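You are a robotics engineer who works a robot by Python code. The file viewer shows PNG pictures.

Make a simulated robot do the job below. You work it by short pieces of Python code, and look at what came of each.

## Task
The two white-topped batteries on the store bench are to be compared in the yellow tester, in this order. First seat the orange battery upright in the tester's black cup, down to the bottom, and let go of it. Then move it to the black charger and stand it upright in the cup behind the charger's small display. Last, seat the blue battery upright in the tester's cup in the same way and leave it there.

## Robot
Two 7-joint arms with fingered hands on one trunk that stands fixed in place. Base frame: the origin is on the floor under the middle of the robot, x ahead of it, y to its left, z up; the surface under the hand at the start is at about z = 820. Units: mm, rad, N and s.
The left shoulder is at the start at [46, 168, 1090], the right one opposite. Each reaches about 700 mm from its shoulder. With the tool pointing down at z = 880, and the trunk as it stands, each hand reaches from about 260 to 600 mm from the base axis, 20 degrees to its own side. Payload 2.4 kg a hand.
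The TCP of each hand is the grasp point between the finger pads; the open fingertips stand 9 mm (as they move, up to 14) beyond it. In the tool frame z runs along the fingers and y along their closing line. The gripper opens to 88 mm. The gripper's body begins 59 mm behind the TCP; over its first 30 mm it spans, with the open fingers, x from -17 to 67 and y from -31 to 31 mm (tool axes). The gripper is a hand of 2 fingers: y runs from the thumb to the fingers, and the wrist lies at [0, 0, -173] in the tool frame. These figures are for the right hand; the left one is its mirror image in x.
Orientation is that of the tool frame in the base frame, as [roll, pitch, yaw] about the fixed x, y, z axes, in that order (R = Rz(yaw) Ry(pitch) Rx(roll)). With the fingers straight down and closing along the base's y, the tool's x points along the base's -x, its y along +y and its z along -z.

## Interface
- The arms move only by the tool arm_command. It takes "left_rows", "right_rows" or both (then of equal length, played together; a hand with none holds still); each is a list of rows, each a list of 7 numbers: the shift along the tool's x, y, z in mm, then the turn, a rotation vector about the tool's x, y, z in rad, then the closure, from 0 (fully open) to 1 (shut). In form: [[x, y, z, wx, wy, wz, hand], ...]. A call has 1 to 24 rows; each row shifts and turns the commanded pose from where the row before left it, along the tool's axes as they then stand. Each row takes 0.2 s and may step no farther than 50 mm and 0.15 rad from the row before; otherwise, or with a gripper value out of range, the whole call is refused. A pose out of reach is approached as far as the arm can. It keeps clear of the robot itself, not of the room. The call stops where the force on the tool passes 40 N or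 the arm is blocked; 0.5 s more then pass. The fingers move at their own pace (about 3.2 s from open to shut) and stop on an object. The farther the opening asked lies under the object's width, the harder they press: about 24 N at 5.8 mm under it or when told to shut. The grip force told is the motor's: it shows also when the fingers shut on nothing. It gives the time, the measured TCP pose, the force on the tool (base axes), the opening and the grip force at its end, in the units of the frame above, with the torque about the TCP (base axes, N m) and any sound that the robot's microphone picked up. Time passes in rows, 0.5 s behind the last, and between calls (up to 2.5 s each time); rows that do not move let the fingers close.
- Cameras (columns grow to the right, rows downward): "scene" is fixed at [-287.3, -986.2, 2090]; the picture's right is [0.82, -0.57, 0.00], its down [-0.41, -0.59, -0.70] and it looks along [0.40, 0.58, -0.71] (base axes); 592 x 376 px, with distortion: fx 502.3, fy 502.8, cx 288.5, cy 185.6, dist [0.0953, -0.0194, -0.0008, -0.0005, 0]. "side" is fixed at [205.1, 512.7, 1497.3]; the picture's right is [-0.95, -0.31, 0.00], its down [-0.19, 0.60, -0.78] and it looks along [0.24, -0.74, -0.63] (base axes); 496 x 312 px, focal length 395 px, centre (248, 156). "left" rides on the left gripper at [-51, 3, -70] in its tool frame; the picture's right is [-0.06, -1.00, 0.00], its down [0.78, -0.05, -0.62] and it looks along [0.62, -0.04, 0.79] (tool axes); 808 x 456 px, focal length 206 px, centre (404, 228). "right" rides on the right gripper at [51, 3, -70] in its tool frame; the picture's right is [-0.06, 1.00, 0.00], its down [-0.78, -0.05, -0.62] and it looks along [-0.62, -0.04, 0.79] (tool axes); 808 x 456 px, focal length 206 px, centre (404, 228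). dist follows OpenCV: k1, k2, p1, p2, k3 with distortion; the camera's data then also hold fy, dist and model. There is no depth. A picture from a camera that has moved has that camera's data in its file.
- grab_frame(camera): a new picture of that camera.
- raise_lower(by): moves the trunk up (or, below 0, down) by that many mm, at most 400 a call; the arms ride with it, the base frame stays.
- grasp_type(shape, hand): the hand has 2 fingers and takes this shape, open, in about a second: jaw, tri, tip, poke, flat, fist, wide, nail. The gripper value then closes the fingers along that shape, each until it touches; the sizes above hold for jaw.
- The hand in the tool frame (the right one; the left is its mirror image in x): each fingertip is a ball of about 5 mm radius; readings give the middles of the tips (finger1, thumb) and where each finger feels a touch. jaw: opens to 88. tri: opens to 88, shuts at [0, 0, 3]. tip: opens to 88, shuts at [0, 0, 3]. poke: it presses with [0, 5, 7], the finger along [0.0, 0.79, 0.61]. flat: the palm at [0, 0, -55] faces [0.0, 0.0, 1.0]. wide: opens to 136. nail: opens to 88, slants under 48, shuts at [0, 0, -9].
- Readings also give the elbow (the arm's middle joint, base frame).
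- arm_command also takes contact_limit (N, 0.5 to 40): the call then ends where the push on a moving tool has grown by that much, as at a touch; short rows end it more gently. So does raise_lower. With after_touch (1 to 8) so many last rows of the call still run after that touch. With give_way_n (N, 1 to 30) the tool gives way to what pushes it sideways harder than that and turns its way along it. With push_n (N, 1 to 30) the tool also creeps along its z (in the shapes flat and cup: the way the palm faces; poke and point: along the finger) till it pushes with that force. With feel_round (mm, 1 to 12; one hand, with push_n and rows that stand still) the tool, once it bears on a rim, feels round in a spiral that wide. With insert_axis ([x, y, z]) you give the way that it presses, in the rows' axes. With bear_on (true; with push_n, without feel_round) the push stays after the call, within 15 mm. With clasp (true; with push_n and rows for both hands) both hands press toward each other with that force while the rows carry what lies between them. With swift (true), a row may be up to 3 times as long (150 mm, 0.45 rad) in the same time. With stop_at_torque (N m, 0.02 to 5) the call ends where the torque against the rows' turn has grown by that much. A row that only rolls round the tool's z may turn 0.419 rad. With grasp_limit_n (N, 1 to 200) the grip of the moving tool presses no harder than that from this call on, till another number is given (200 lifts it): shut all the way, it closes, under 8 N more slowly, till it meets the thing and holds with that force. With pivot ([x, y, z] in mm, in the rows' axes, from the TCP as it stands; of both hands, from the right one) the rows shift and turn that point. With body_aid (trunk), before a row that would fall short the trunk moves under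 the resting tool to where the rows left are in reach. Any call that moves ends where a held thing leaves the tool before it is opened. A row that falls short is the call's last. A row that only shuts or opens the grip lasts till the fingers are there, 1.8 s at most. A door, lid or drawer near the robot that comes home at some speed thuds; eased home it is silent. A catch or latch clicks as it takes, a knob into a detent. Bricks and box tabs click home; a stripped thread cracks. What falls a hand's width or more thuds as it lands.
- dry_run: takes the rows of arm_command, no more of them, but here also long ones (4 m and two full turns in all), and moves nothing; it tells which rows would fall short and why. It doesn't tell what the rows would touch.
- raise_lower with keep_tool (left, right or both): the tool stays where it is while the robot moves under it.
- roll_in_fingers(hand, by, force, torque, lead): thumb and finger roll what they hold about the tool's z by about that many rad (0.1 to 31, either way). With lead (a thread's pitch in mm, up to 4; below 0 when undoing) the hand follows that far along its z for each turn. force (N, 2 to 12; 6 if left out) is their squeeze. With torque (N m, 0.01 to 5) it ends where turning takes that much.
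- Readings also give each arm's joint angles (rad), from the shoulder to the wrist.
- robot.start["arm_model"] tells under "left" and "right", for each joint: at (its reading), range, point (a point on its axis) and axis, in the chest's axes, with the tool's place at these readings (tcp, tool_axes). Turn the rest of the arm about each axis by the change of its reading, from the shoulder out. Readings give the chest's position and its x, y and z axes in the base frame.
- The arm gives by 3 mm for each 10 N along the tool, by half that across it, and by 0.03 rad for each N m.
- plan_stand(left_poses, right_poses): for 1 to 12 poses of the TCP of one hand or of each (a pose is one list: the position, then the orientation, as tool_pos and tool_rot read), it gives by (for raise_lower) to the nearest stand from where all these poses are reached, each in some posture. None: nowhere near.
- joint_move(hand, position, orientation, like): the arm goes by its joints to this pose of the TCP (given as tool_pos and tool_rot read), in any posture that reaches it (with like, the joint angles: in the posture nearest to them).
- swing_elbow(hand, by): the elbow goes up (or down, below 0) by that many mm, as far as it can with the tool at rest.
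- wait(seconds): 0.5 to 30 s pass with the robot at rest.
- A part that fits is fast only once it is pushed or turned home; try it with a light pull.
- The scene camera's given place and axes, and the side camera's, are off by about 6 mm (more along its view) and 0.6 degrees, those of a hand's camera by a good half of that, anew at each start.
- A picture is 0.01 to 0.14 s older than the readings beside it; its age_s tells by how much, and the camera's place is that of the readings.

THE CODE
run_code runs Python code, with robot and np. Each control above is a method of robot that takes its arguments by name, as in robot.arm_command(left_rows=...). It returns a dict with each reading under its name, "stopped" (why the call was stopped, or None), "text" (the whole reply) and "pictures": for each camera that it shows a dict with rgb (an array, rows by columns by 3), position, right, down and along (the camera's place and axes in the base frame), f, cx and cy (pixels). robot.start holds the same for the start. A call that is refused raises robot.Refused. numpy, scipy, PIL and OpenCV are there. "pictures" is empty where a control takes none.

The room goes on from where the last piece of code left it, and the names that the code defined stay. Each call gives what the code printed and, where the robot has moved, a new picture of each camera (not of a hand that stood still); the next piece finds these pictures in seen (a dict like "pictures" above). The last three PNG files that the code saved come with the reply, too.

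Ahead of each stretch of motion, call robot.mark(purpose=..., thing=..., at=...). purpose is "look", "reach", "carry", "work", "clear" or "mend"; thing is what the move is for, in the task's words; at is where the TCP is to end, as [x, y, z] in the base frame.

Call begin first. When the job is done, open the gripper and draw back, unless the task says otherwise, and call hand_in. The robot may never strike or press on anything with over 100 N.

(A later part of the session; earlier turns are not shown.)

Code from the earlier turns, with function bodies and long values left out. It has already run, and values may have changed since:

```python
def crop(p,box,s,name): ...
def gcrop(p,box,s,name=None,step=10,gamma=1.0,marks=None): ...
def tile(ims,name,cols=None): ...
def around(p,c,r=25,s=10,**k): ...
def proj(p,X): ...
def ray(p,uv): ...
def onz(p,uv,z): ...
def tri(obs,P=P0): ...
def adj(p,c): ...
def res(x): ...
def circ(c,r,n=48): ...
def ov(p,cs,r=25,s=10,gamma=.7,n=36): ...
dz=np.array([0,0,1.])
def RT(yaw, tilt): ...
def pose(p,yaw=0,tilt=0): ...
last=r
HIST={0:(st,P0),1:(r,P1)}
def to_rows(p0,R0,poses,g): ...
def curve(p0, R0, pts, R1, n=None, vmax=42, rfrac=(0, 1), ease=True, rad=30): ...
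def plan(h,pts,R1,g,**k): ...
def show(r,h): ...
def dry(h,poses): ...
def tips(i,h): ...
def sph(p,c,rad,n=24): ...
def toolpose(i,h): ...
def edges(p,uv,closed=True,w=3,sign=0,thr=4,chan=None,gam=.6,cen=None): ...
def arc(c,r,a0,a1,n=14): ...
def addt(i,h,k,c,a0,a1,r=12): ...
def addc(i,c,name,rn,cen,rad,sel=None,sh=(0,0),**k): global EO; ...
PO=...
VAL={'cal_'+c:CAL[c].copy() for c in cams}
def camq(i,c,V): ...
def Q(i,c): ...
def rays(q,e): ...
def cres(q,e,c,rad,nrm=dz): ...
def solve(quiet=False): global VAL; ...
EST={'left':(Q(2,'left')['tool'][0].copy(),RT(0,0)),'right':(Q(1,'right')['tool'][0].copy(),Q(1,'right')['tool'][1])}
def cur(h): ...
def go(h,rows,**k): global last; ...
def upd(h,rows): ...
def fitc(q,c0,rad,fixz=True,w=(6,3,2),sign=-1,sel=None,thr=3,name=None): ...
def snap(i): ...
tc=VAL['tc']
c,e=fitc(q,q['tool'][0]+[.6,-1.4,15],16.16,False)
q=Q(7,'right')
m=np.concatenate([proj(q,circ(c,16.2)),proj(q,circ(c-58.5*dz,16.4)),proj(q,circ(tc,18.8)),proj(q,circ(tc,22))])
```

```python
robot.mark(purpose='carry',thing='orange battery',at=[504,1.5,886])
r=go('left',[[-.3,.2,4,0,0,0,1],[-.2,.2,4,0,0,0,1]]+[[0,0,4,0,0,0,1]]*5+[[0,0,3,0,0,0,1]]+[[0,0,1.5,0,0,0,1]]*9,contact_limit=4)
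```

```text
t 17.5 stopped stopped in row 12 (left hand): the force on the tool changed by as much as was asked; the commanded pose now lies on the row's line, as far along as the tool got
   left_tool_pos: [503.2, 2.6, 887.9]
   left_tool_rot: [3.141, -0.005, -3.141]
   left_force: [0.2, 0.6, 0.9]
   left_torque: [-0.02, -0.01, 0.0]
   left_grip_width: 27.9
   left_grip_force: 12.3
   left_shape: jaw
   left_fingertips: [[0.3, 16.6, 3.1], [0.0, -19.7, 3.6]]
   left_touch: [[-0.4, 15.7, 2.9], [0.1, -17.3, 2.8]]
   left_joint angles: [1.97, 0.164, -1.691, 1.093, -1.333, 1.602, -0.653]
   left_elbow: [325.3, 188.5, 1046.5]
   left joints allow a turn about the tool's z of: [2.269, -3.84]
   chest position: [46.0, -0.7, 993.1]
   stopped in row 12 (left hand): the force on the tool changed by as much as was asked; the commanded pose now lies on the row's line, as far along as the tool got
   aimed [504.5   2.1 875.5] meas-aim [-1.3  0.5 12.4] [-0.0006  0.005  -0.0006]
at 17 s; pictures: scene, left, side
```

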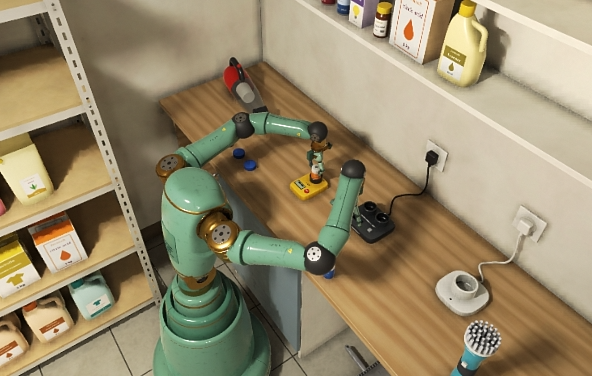

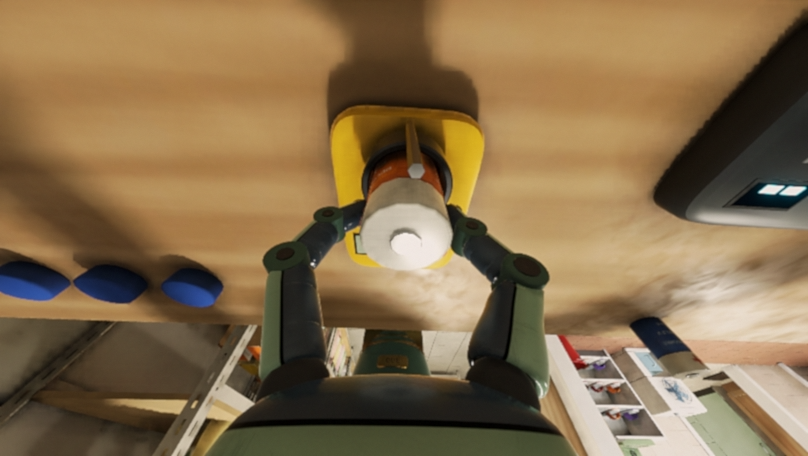

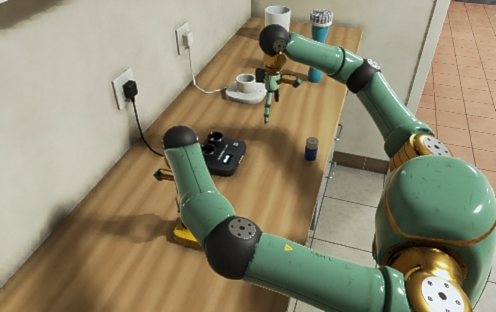

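```python
snap(8)
q=Q(8,'left');print(q['tool'][0])
c,e=fitc(q,q['tool'][0]+[1,-1.4,15],16.16,False)
print('deck',VAL['lcdA'],VAL['grey'])
q=Q(8,'right')
m=np.concatenate([proj(q,circ(c,16.2)),proj(q,circ(tc,18.8)),proj(q,circ(tc,22.4)),proj(q,circ(tc-22*dz,22.4))])
gcrop(q,(600,170,760,290),7,'b.png',marks=m,gamma=.7)
q=Q(0,'right');c1=VAL['c1'];c2=VAL['c2']
m=np.concatenate([proj(q,circ(c1-20*dz,6.5,16)),proj(q,circ(c1,18.8,24)),proj(q,circ(c1-20*dz,17.5,24)),proj(q,circ(tc-20*dz,17.5,24)),proj(q,circ(tc-20*dz,6.5,16))])
tile([gcrop(q,(395,195,465,235),12,marks=m,gamma=.45),gcrop(q,(560,155,620,195),12,marks=m,gamma=.45)],'a.png')
```

```text
[503.84704159   3.06329576 887.87684063]
fit [504.23   1.62 902.62] n 57 med 0.44 rel tool [ -0.34  -1.44 -14.74]
deck [433.61280707  36.0610758  842.59772439] [ 504.31708136 -285.16409322  851.58424371]
at 17 s; pictures: b.png, a.png
```

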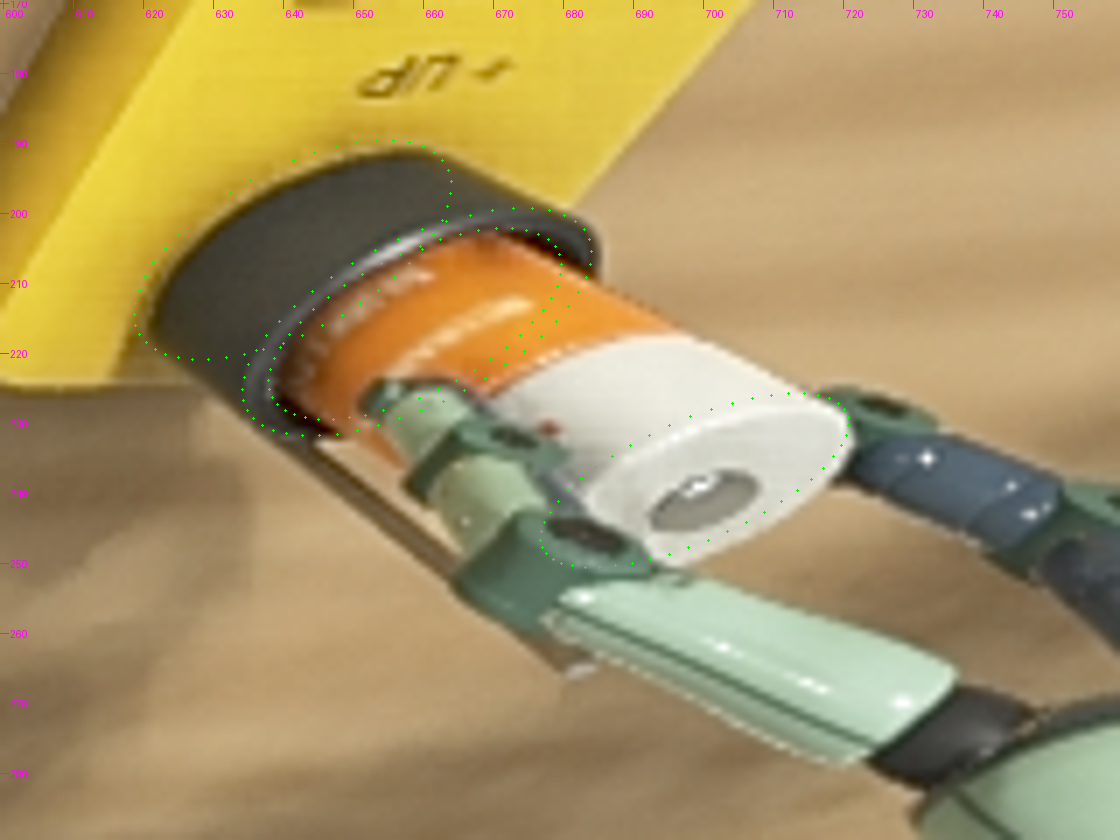

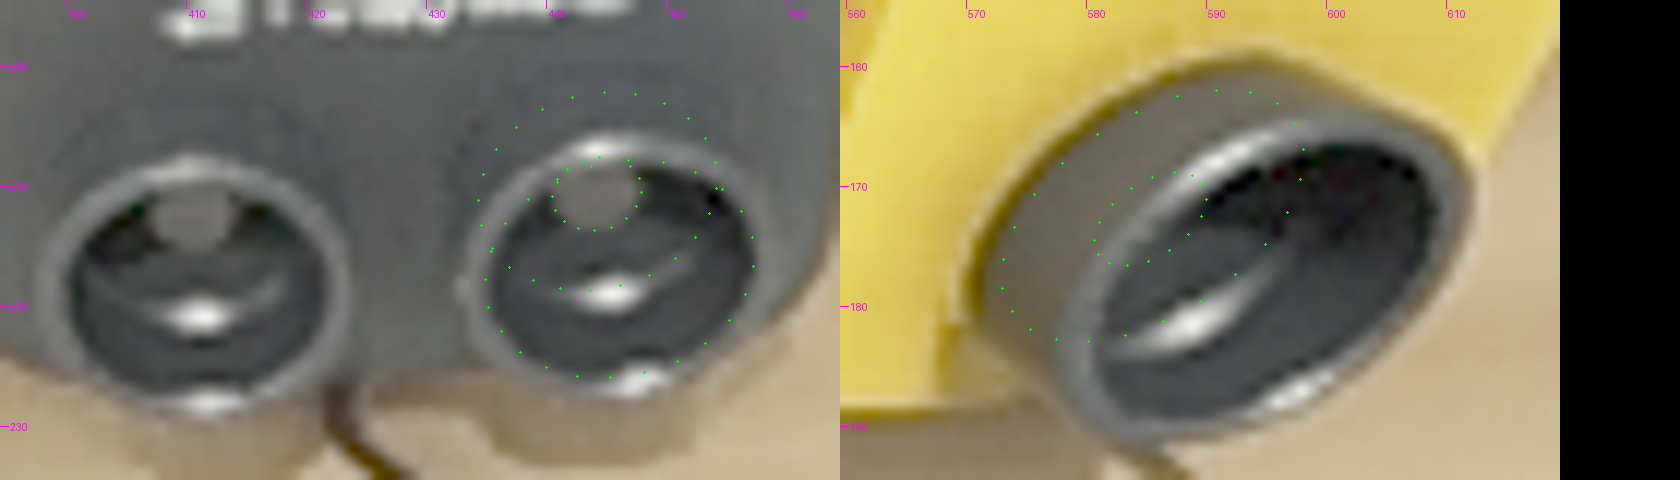

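```python
robot.mark(purpose='clear',thing='orange battery',at=[460,215,1000])
EST['left']=(np.array([503.8,2.6,887.9]),RT(0,0))
rows=[[0,0,0,0,0,0,.3]]+plan('left',[(503.8,2.6,960),(460,215,1000)],RT(0,0),.3,vmax=36,rad=35)
r=go('left',rows)
```

```text
t 21.2 stopped None
   left_tool_pos: [459.0, 217.2, 1001.2]
   left_tool_rot: [3.141, -0.005, -3.141]
   left_force: [0.3, 0.1, -0.5]
   left_torque: [0.03, 0.03, 0.01]
   left_grip_width: 62.0
   left_grip_force: 0.0
   left_shape: jaw
   left_fingertips: [[-0.1, 35.9, 4.1], [-0.6, -36.3, 3.5]]
   left_joint angles: [2.262, 0.764, -1.702, 1.368, -1.244, 1.871, -0.942]
   left_elbow: [249.1, 335.7, 1092.3]
   left joints allow a turn about the tool's z of: [2.094, -4.189]
   chest position: [47.5, 0.4, 992.0]
   aimed [ 460.  215. 1000.] meas-aim [-1.   2.2  1.2] [-0.0006  0.005  -0.0006]
at 21 s; pictures: scene, left, side
```

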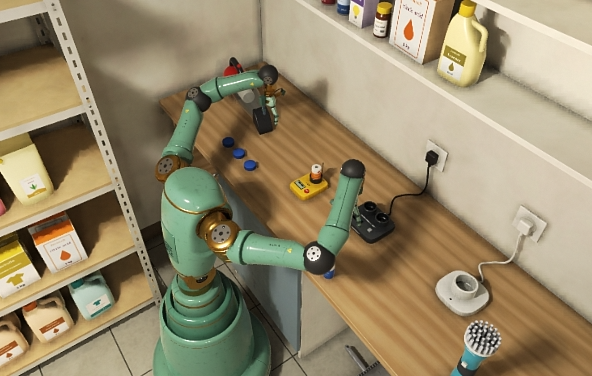

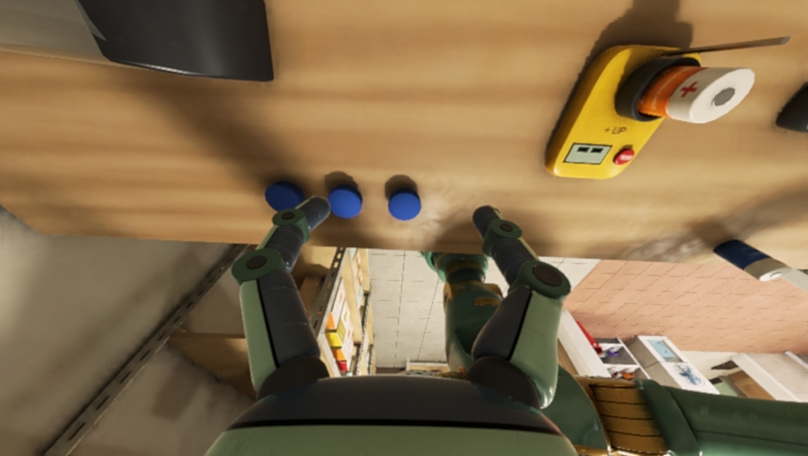

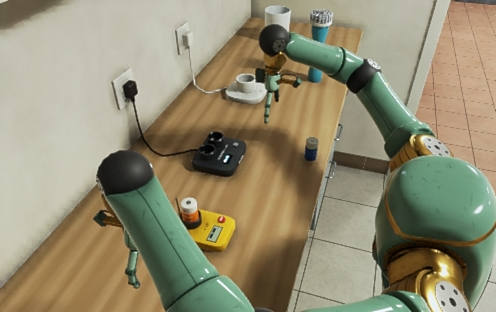

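```python
snap(9)
c,e=fitc(Q(9,'left'),[504.3,1.5,902.6],16.16);c,e=fitc(Q(9,'right'),[504.3,1.5,902.6],16.16)
EST['right']=Q(9,'right')['tool'];print(EST['right'][0],EST['right'][1].as_euler('xyz'))
Rg=RT(6,10);zt=Rg.apply([0,0,1])
G=np.array([504.3,1.5,884])-Rg.apply([0,-.9,3.3]);print(G)
H=G-38*zt
rows=plan('right',[H-45*zt,H],Rg,.28,vmax=42,rad=45,rfrac=(0,.85))
print(len(rows),robot.dry_run(right_rows=rows)['text'])
robot.mark(purpose='reach',thing='orange battery',at=[float(v) for v in G])
r=go('right',rows)
```

```text
fit [5.0488e+02 1.0000e-02 9.0260e+02] n 59 med 0.19 rel tool [ -45.66 -218.08   98.94]
fit [506.18   3.48 902.6 ] n 58 med 0.47 rel tool [-99.78 282.83  83.19]
[ 406.45405853 -279.34893946  985.86652908] [ 3.14141107e+00 -1.30309213e-03  3.14138463e+00]
[503.63602456   2.33517082 887.24986558]
10 every row is in reach
right fingertips at the last pose, as now bent (base frame): [[491.0, 51.0, 920.0], [502.0, -48.0, 921.0]]
t 24.3 stopped None
   right_tool_pos: [495.3, 1.4, 923.5]
   right_tool_rot: [-3.138, 0.177, -3.037]
   right_force: [0.2, 0.0, 0.2]
   right_torque: [0.0, 0.0, 0.0]
   right_grip_width: 64.1
   right_grip_force: 0.0
   right_shape: jaw
   right_fingertips: [[-0.1, 35.7, 4.3], [-0.2, -36.4, 2.8]]
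   right_joint angles: [2.014, 0.248, -1.587, 1.318, 1.665, -1.587, -0.604]
   right_elbow: [322.5, -206.6, 1061.7]
   right joints allow a turn about the tool's z of: [3.665, -2.269]
   chest position: [47.8, 0.9, 991.9]
   aimed [497.1   1.6 924.7] meas-aim [-1.8 -0.2 -1.2] [ 0.0036 -0.0025  0.0001]
at 24 s; pictures: scene, right, side
```

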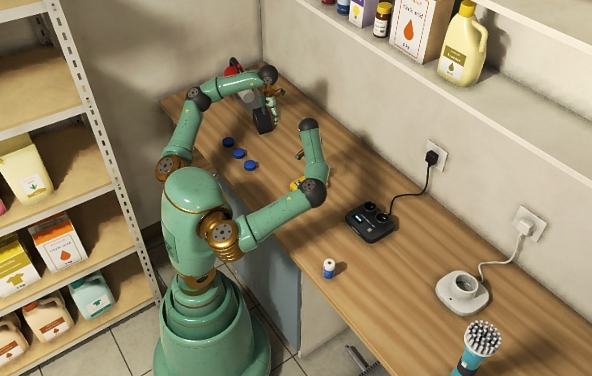

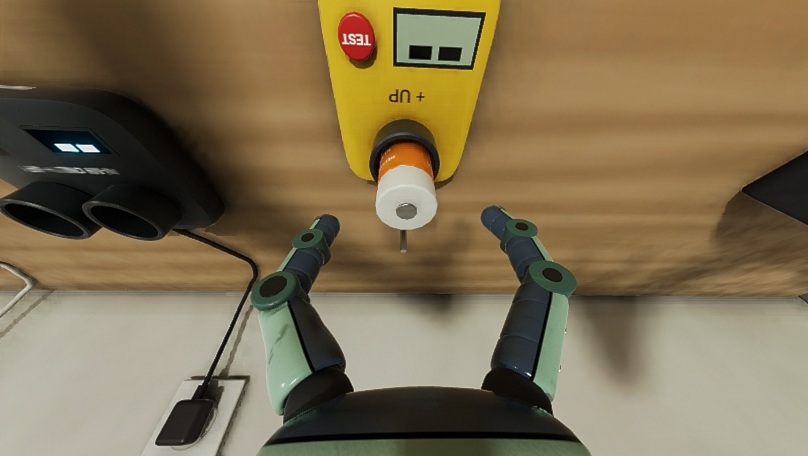

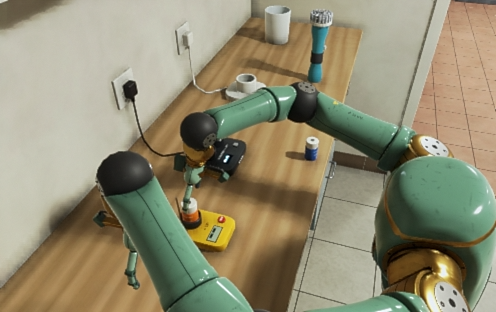

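```python
snap(10)
q=Q(10,'right');print(q['tool'][0])
c,e=fitc(q,[504.3,1.5,902.6],16.16,False)
m=np.concatenate([e,proj(q,[VAL[n] for n in ('lcdA','lcdB','lcdC','lcdD','red','post')]),proj(q,circ(tc,18.8)),proj(q,circ(tc,22.4))]+[sph(q,q['tool'][0]+q['tool'][1].apply(t),5.2) for t in last['right_fingertips']])
gcrop(q,(300,0,520,260),5,'a.png',marks=m,gamma=.7)
m=np.concatenate([proj(q,circ(cc,rr)) for cc in (c1,c2) for rr in (18.8,22.4)])
gcrop(q,(0,170,200,250),7,'b.png',marks=m,gamma=.5)
```

```text
[495.8405162    1.71756526 924.37085101]
fit [505.04   0.97 903.74] n 58 med 0.19 rel tool [-5.31 -1.63 21.91]
at 24 s; pictures: a.png, b.png
```

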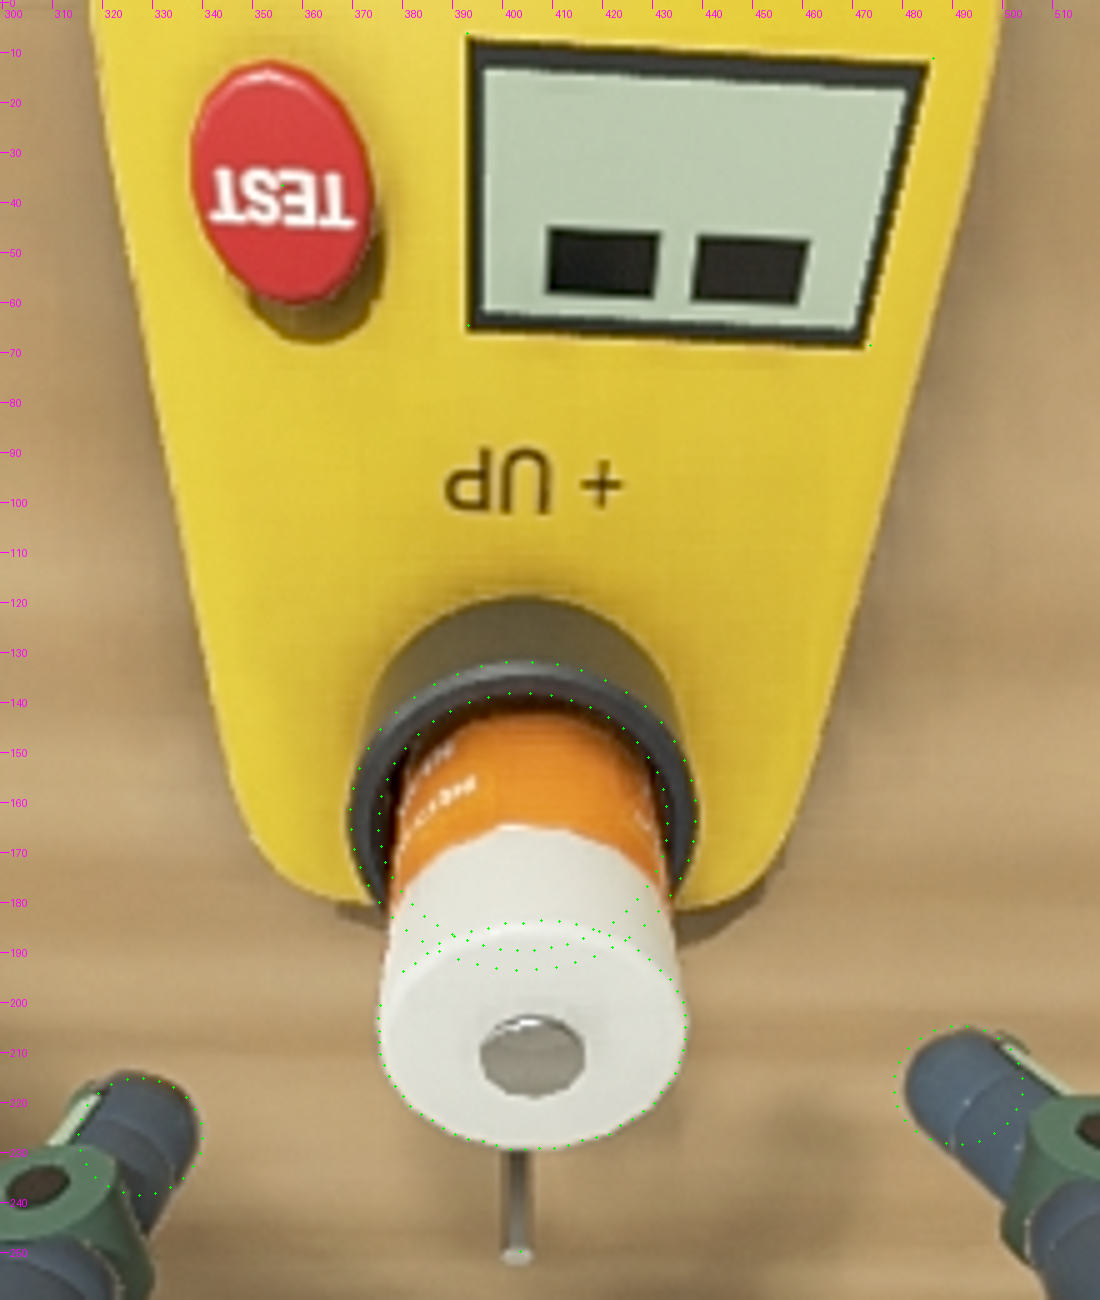

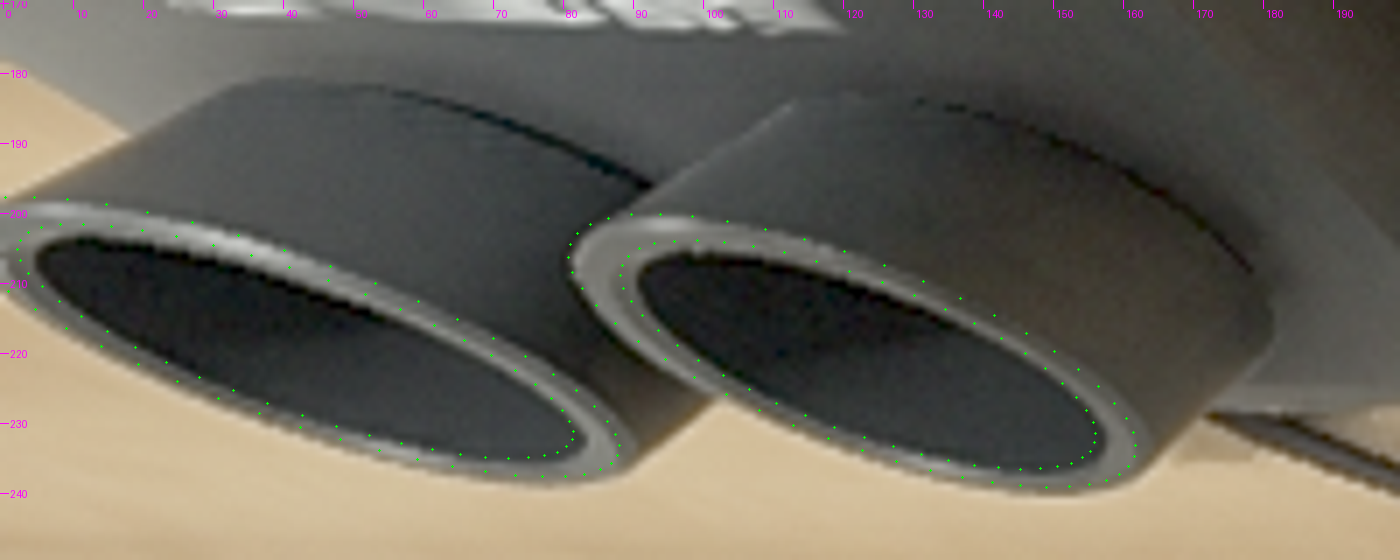

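```python
VAL['o2']=c.copy()
addc(10,'right','o2','rb',c,16.16,sign=-1,gam=1.,w=2,thr=3)
addc(9,'left','o2','rb',[504.9,0,902.6],16.16,sign=-1,gam=1.,w=2,thr=3)
addc(10,'right','c1','ri',c1,18.6,sign=1,gam=1.,w=1.5,thr=3,sh=(2,1));addc(10,'right','c2','ri',c2,18.6,sign=1,gam=1.,w=1.5,thr=3,sh=(2,1))
addt(10,'right',0,(492,217),75,215);addt(10,'right',1,(327,226),-25,105)
PO+=[(10,'right','lcdA',(485.6,12)),(10,'right','lcdB',(392.8,6.7)),(10,'right','lcdC',(392.6,65.5)),(10,'right','lcdD',(472.6,69.4)),(10,'right','post',(402.9,250.7))]
solve()
q=Q(10,'right');o2=VAL['o2']
d=q['tool'][1].inv().apply(o2-18.5*dz-q['tool'][0])-[0,-.9,3.3];print(d)
```

```text
circ 0 left or rb -0.49 0.25
circ 1 left or rb -0.28 0.48
cost 56.94730309198712
cal_scene [ 0.0029 -0.0027  0.0007] [-0.93  0.01 -4.01]
cal_side [-0.0018 -0.0045 -0.0007] [0.32 0.67 0.63]
cal_right [-0.0013 -0.0024  0.    ] [-2.23 -2.88 -1.19]
cal_left [-0.003   0.0003 -0.0021] [0.64 0.46 0.32]
or [413.36 113.07 878.39] [0.4 0.4 0.6]
bl [ 306.02 -329.2   878.44] [0.7 0.7 0.7]
tc [5.0485e+02 2.8000e-01 8.6391e+02] [0.5 0.5 0.6]
post [5.3412e+02 7.0000e-01 9.0951e+02] [0.6 0.5 0.6]
c1 [ 560.17 -219.8   869.04] [0.6 0.5 0.7]
c2 [ 560.16 -279.73  869.1 ] [0.7 0.5 0.7]
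rb [16.15] [0.1]
ri [18.78] [0.1]
ro [22.] [1.]
rt0 [4.96] [0.1]
rt1 [5.36] [0.1]
v0left [-0.4 -0.3 -0.1] [ 355.1   46.2 1154.3]
v0right [0.3 0.1 0. ] [ 406.6 -280.  1085.6]
v1left [ 0.7 -0.6  0.4] [ 353.9   46.3 1055. ]
v1right [-0.2  0.3  0.5] [ 405.8 -279.9  986.3]
v2left [-0.   0.3 -0.4] [415.5 115.  905.7]
o2 [504.94   1.17 903.28] [0.5 0.4 0.6]
v9left [-0.1  0.1 -0. ] [ 459.3  218.1 1001.6]
v10right [-0.3  0.2 -0.3] [495.5   1.9 924.1]
[-2.26715727 -0.66541557 37.03427601]
at 24 s; pictures: none, as the robot has not moved
```

```python
r=go('right',[[d[0]/3,d[1]/3,d[2]/8,0,0,0,.28]]*3+[[0,0,d[2]/8,0,0,0,.28]]*5,contact_limit=4)
P={'right':robot.grab_frame(camera='right')['pictures']['right']};HIST[11]=(last,P)
q=Q(11,'right');c,e=fitc(q,o2,16.16,False);print(q['tool'][0],q['tool'][1].inv().apply(c-18.5*dz-q['tool'][0]))
```

```text
t 26.4 stopped None
   right_tool_pos: [504.3, 1.0, 887.8]
   right_tool_rot: [-3.138, 0.177, -3.035]
   right_force: [-0.3, 0.2, 0.3]
   right_torque: [0.02, 0.0, 0.0]
   right_grip_width: 64.1
   right_grip_force: 0.0
   right_shape: jaw
   right_fingertips: [[-0.1, 35.7, 4.3], [-0.2, -36.4, 2.8]]
   right_joint angles: [1.941, 0.248, -1.613, 1.316, 1.607, -1.525, -0.607]
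   right_elbow: [325.1, -211.0, 1042.1]
   right joints allow a turn about the tool's z of: [3.665, -2.269]
   chest position: [47.9, 0.9, 991.9]
   aimed [505.8   1.9 888.6] meas-aim [-1.5 -0.9 -0.8] [ 0.0033 -0.0025 -0.0018]
fit [5.0473e+02 6.0000e-01 9.0381e+02] n 51 med 0.32 rel tool [ -3.43  -0.52 -15.35]
[504.0066383    0.99401614 888.08914435] [-0.1789231  -0.45569008  2.85878884]
at 26 s; pictures: scene, right, side
```

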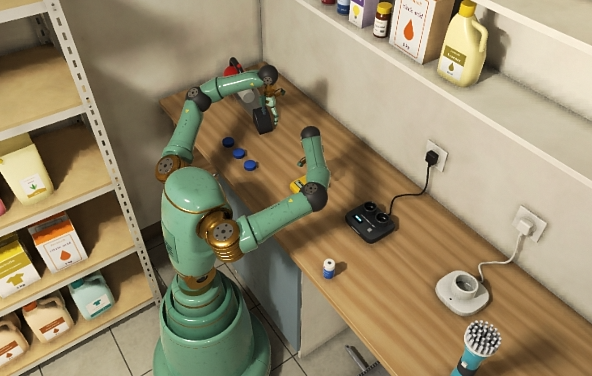

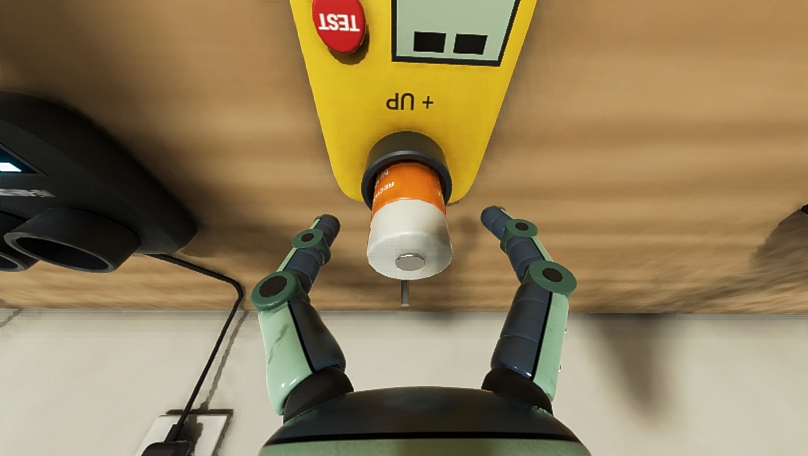

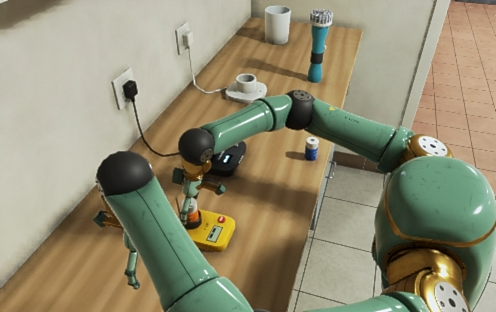

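```python
r=go('right',[[0,0,0,0,0,0,.56],[0,0,0,0,0,0,1]],grasp_limit_n=12)
HIST[12]=(last,{'right':robot.grab_frame(camera='right')['pictures']['right']})
q=Q(12,'right');c,e=fitc(q,o2,16.16,False)
print(r.get('right_touch'))
ok=25<r['right_grip_width']<34 and np.linalg.norm(c-o2)<3
if ok:
    p0=np.array([504.0,1.1,888.0]);EST['right']=(p0,Rg)
    off=p0[:2]-c[:2];c1=VAL['c1'];T=np.r_[c1[:2]+off,925];print(off,T)
    Rc=RT(0,10)
    poses=[(p0+dz*z,Rg) for z in (4,12,22,32)]
    poses+=curve(poses[-1][0],Rg,[p0+dz*62,p0+[4,-70,62],T+dz*25,T],Rc,vmax=34,rad=30)
    robot.mark(purpose='carry',thing='orange battery',at=[float(T[0]),float(T[1]),893])
    r=go('right',to_rows(p0,Rg,poses,1))
```

```text
t 28.1 stopped None
   right_tool_pos: [504.1, 1.3, 888.0]
   right_tool_rot: [-3.138, 0.177, -3.035]
   right_force: [-0.2, -0.5, 0.0]
   right_mean force: [-0.21, 0.05, 0.04]
   right_torque: [-0.01, 0.01, 0.02]
   right_grip_width: 28.7
   right_grip_force: 12.5
   right_shape: jaw
   right_fingertips: [[0.8, 16.7, 3.4], [-0.1, -20.9, 3.2]]
   right_touch: [[-0.7, 15.3, 2.6], [-0.2, -17.4, 2.7]]
   right_joint angles: [1.941, 0.248, -1.613, 1.316, 1.607, -1.525, -0.607]
   right_elbow: [326.1, -207.0, 1041.3]
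   right joints allow a turn about the tool's z of: [3.665, -2.269]
   chest position: [47.8, 1.0, 991.9]
   aimed [505.8   1.9 888.6] meas-aim [-1.7 -0.6 -0.6] [ 0.0033 -0.0025 -0.0018]
fit [ 5.0555e+02 -1.9000e-01  9.0367e+02] n 53 med 0.26 rel tool [ -4.26  -1.72 -14.87]
[[-0.7, 15.3, 2.6], [-0.2, -17.4, 2.7]]
[-1.54535279  1.28865422] [ 558.62508223 -218.51475443  925.        ]
t 30.9 stopped stopped in row 13 (right hand): the held thing left the tool; the commanded pose is now the measured one
   right_tool_pos: [553.7, -200.1, 948.2]
   right_tool_rot: [-3.141, 0.169, -3.127]
   right_force: [0.0, 0.0, -0.2]
   right_torque: [-0.02, 0.05, 0.03]
   right_grip_width: 7.0
   right_grip_force: 0.0
   right_shape: jaw
   right_fingertips: [[0.2, 3.6, 2.4], [-0.1, -8.5, 1.8]]
   right_joint angles: [2.032, 0.569, -1.595, 1.051, 1.639, -1.653, -1.103]
   right_elbow: [296.2, -290.3, 1058.1]
   right joints allow a turn about the tool's z of: [4.014, -1.745]
   chest position: [46.5, 0.3, 992.5]
   stopped in row 13 (right hand): the held thing left the tool; the commanded pose is now the measured one
   aimed [ 558.6 -218.5  925. ] meas-aim [-4.9 18.4 23.2] [-0.0019  0.0055 -0.0144]
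at 31 s; pictures: scene, right, side
```

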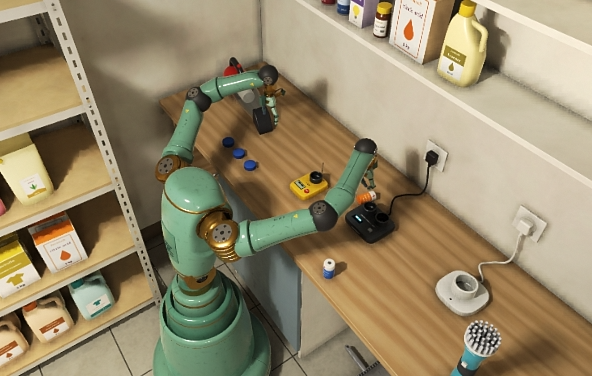

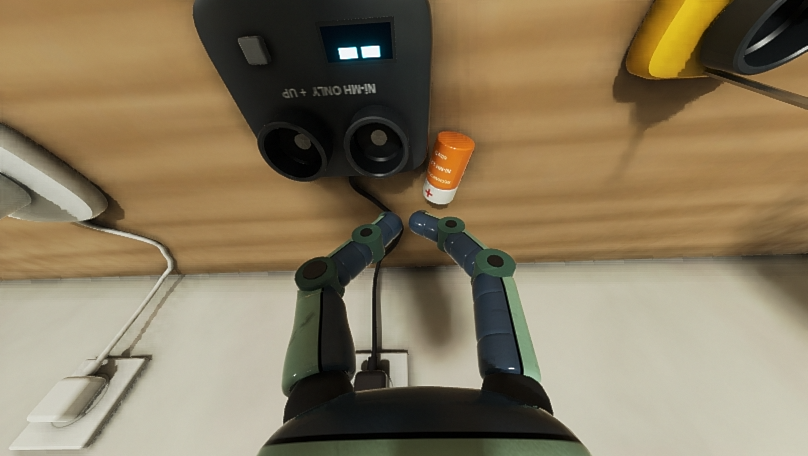

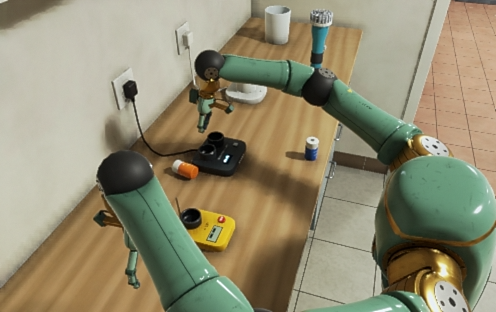

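```python
Pa=dict(seen)
snap(13)
for c_ in ('scene','side'): HIST[13][1][c_]=robot.grab_frame(camera=c_)['pictures'][c_]
q=Q(13,'right');print(q['tool'][0]);tc=VAL['tc'];c1=VAL['c1'];c2=VAL['c2']
m=np.concatenate([proj(q,circ(cc,rr)) for cc in (c1,c2,tc) for rr in (18.8,22.4)])
tile([gcrop(q,(330,95,500,225),6,marks=m,gamma=.6),gcrop(Pa['right'],(330,95,500,225),6,gamma=.6)],'a.png')
tile([gcrop(HIST[9][1]['left'],(520,20,808,200),3),gcrop(HIST[13][1]['left'],(520,20,808,200),3),gcrop(HIST[9][1]['side'],(150,120,270,255),5),gcrop(HIST[13][1]['side'],(150,120,270,255),5)],'b.png',2)
tile([gcrop(HIST[11][1]['right'],(290,120,520,320),4),gcrop(HIST[12][1]['right'],(290,120,520,320),4)],'c.png')
```

```text
[ 554.04231062 -199.6689166   948.03853912]
at 31 s; pictures: b.png, c.png
```

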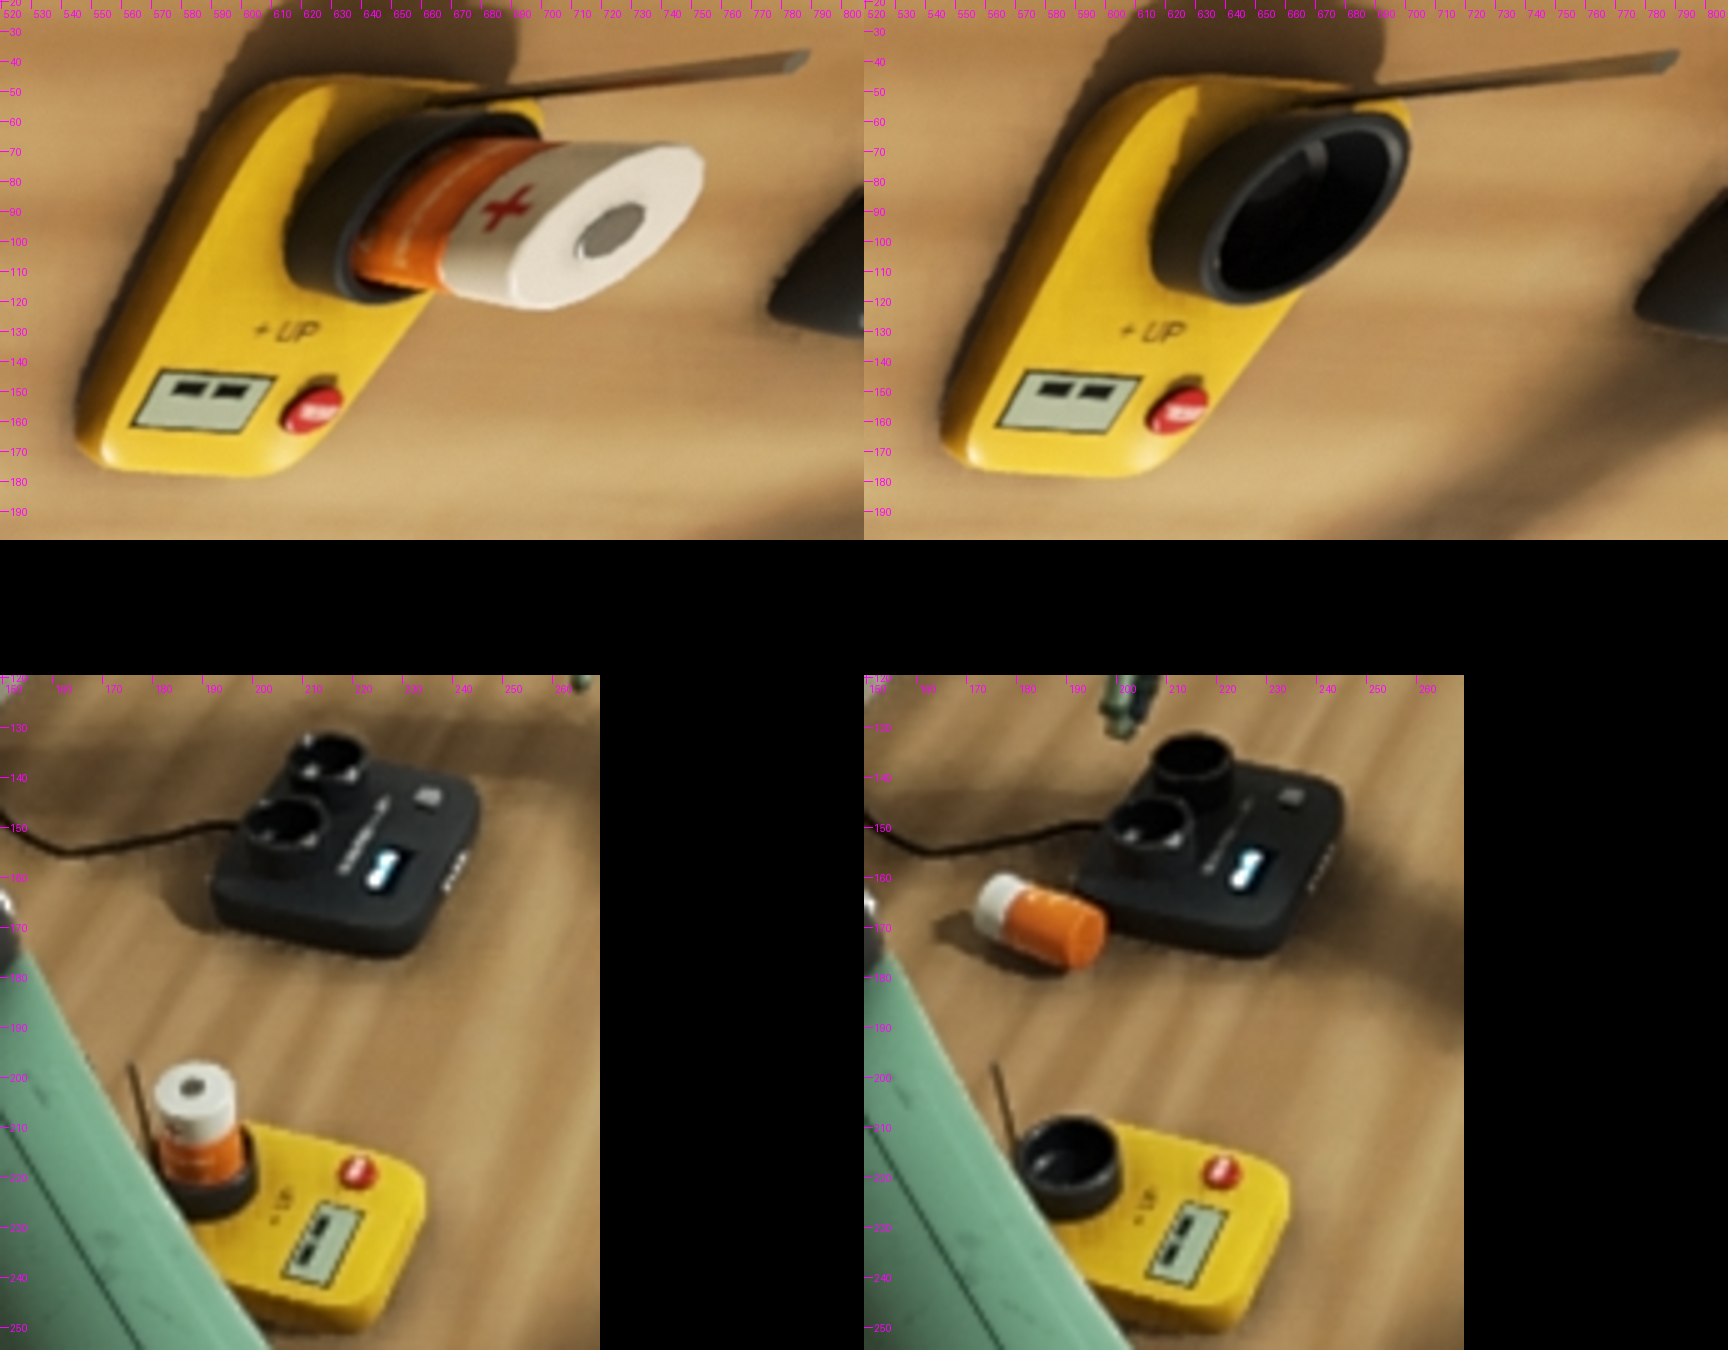

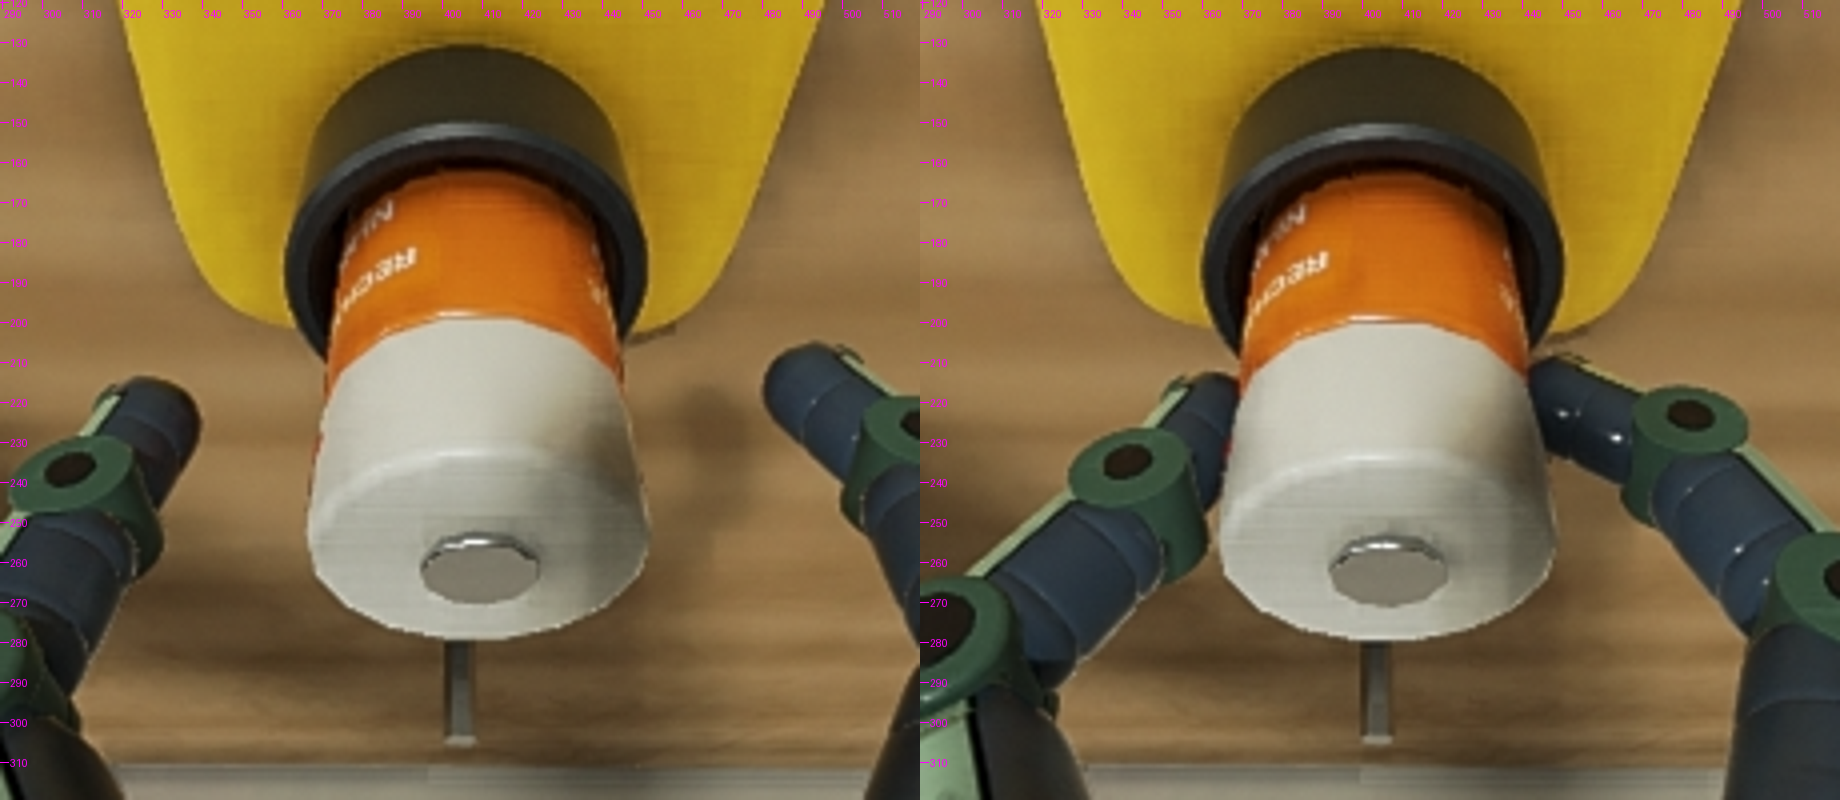

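View /workdir/runs/start0/a.png

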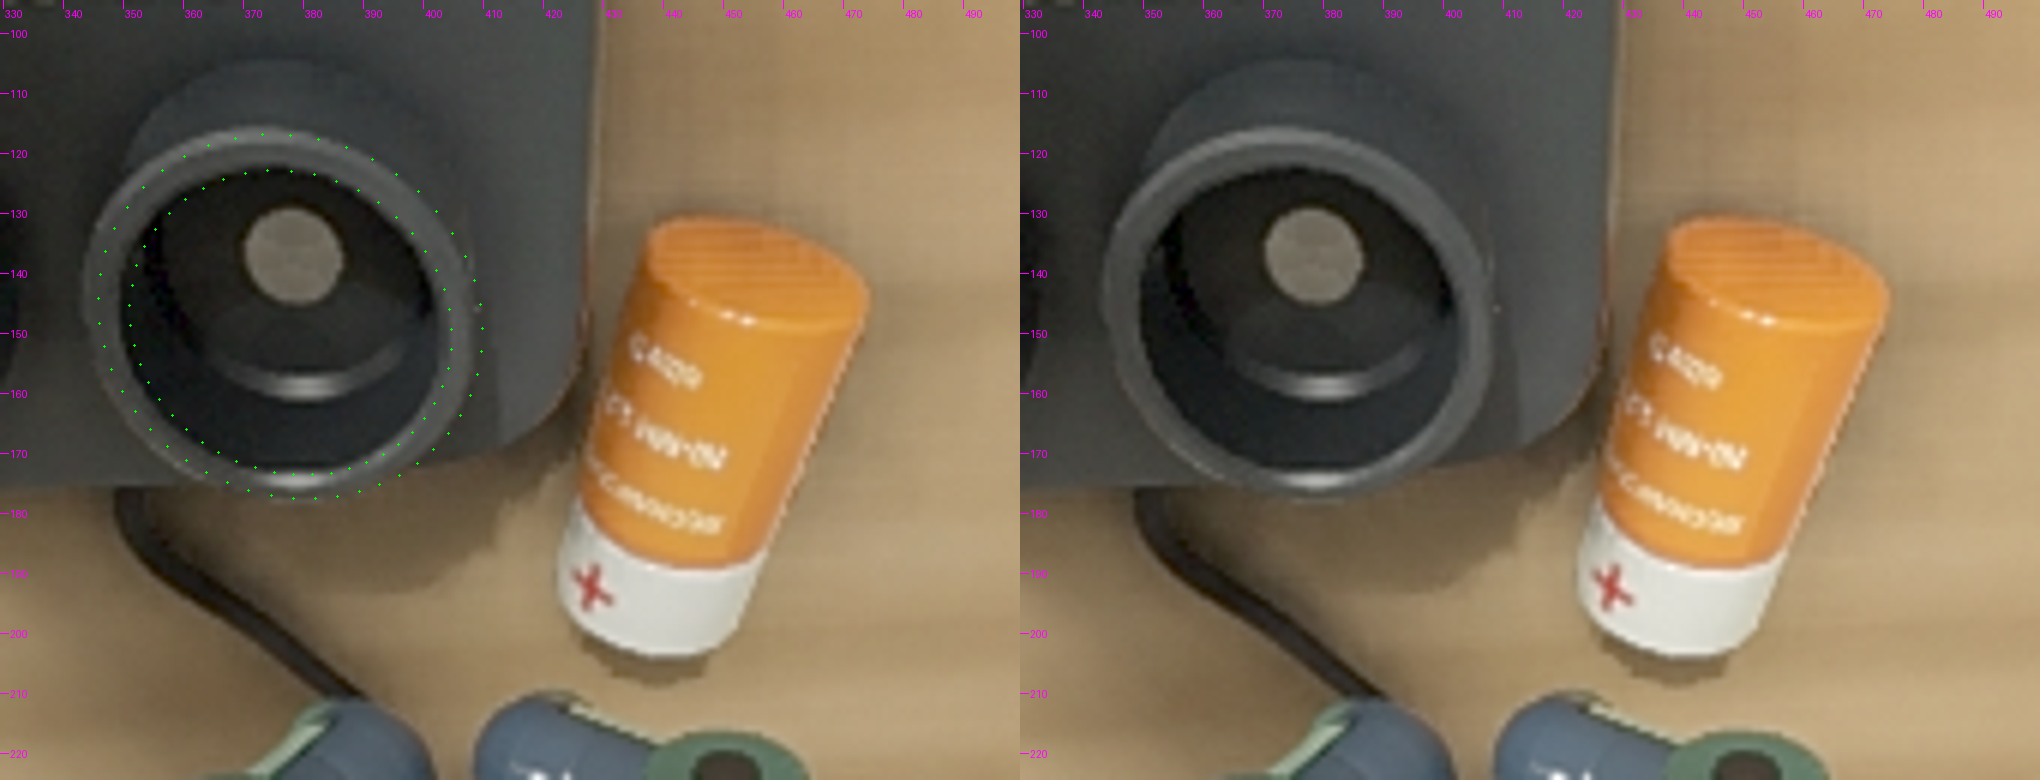

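```python
g=robot.grab_frame(camera='right');print(g['text'])
pn=g['pictures']['right']
tile([gcrop(Pa['right'],(405,120,495,220),8,gamma=.8),gcrop(pn,(405,120,495,220),8,gamma=.8)],'d.png')
q=Q(13,'right');qs=Q(13,'side')
print(onz(q,(455,146),836.5),onz(q,(439,196),836.5),onz(qs,(193.8,172.5),836.5),onz(qs,(175.5,165),836.5))
print('wall',onz(q,(300,271),820),onz(q,(600,260),820))
```

```text
taken
[ 576.02275295 -157.99704315  836.5       ] [ 630.60783544 -167.336428    836.5       ] [ 570.94141716 -157.20949109  836.5       ] [ 628.1660825  -169.37747986  836.5       ]
wall [ 800.60458608 -395.0758412   820.        ] [795.74228686 115.21767363 820.        ]
at 31 s; pictures: d.png
```

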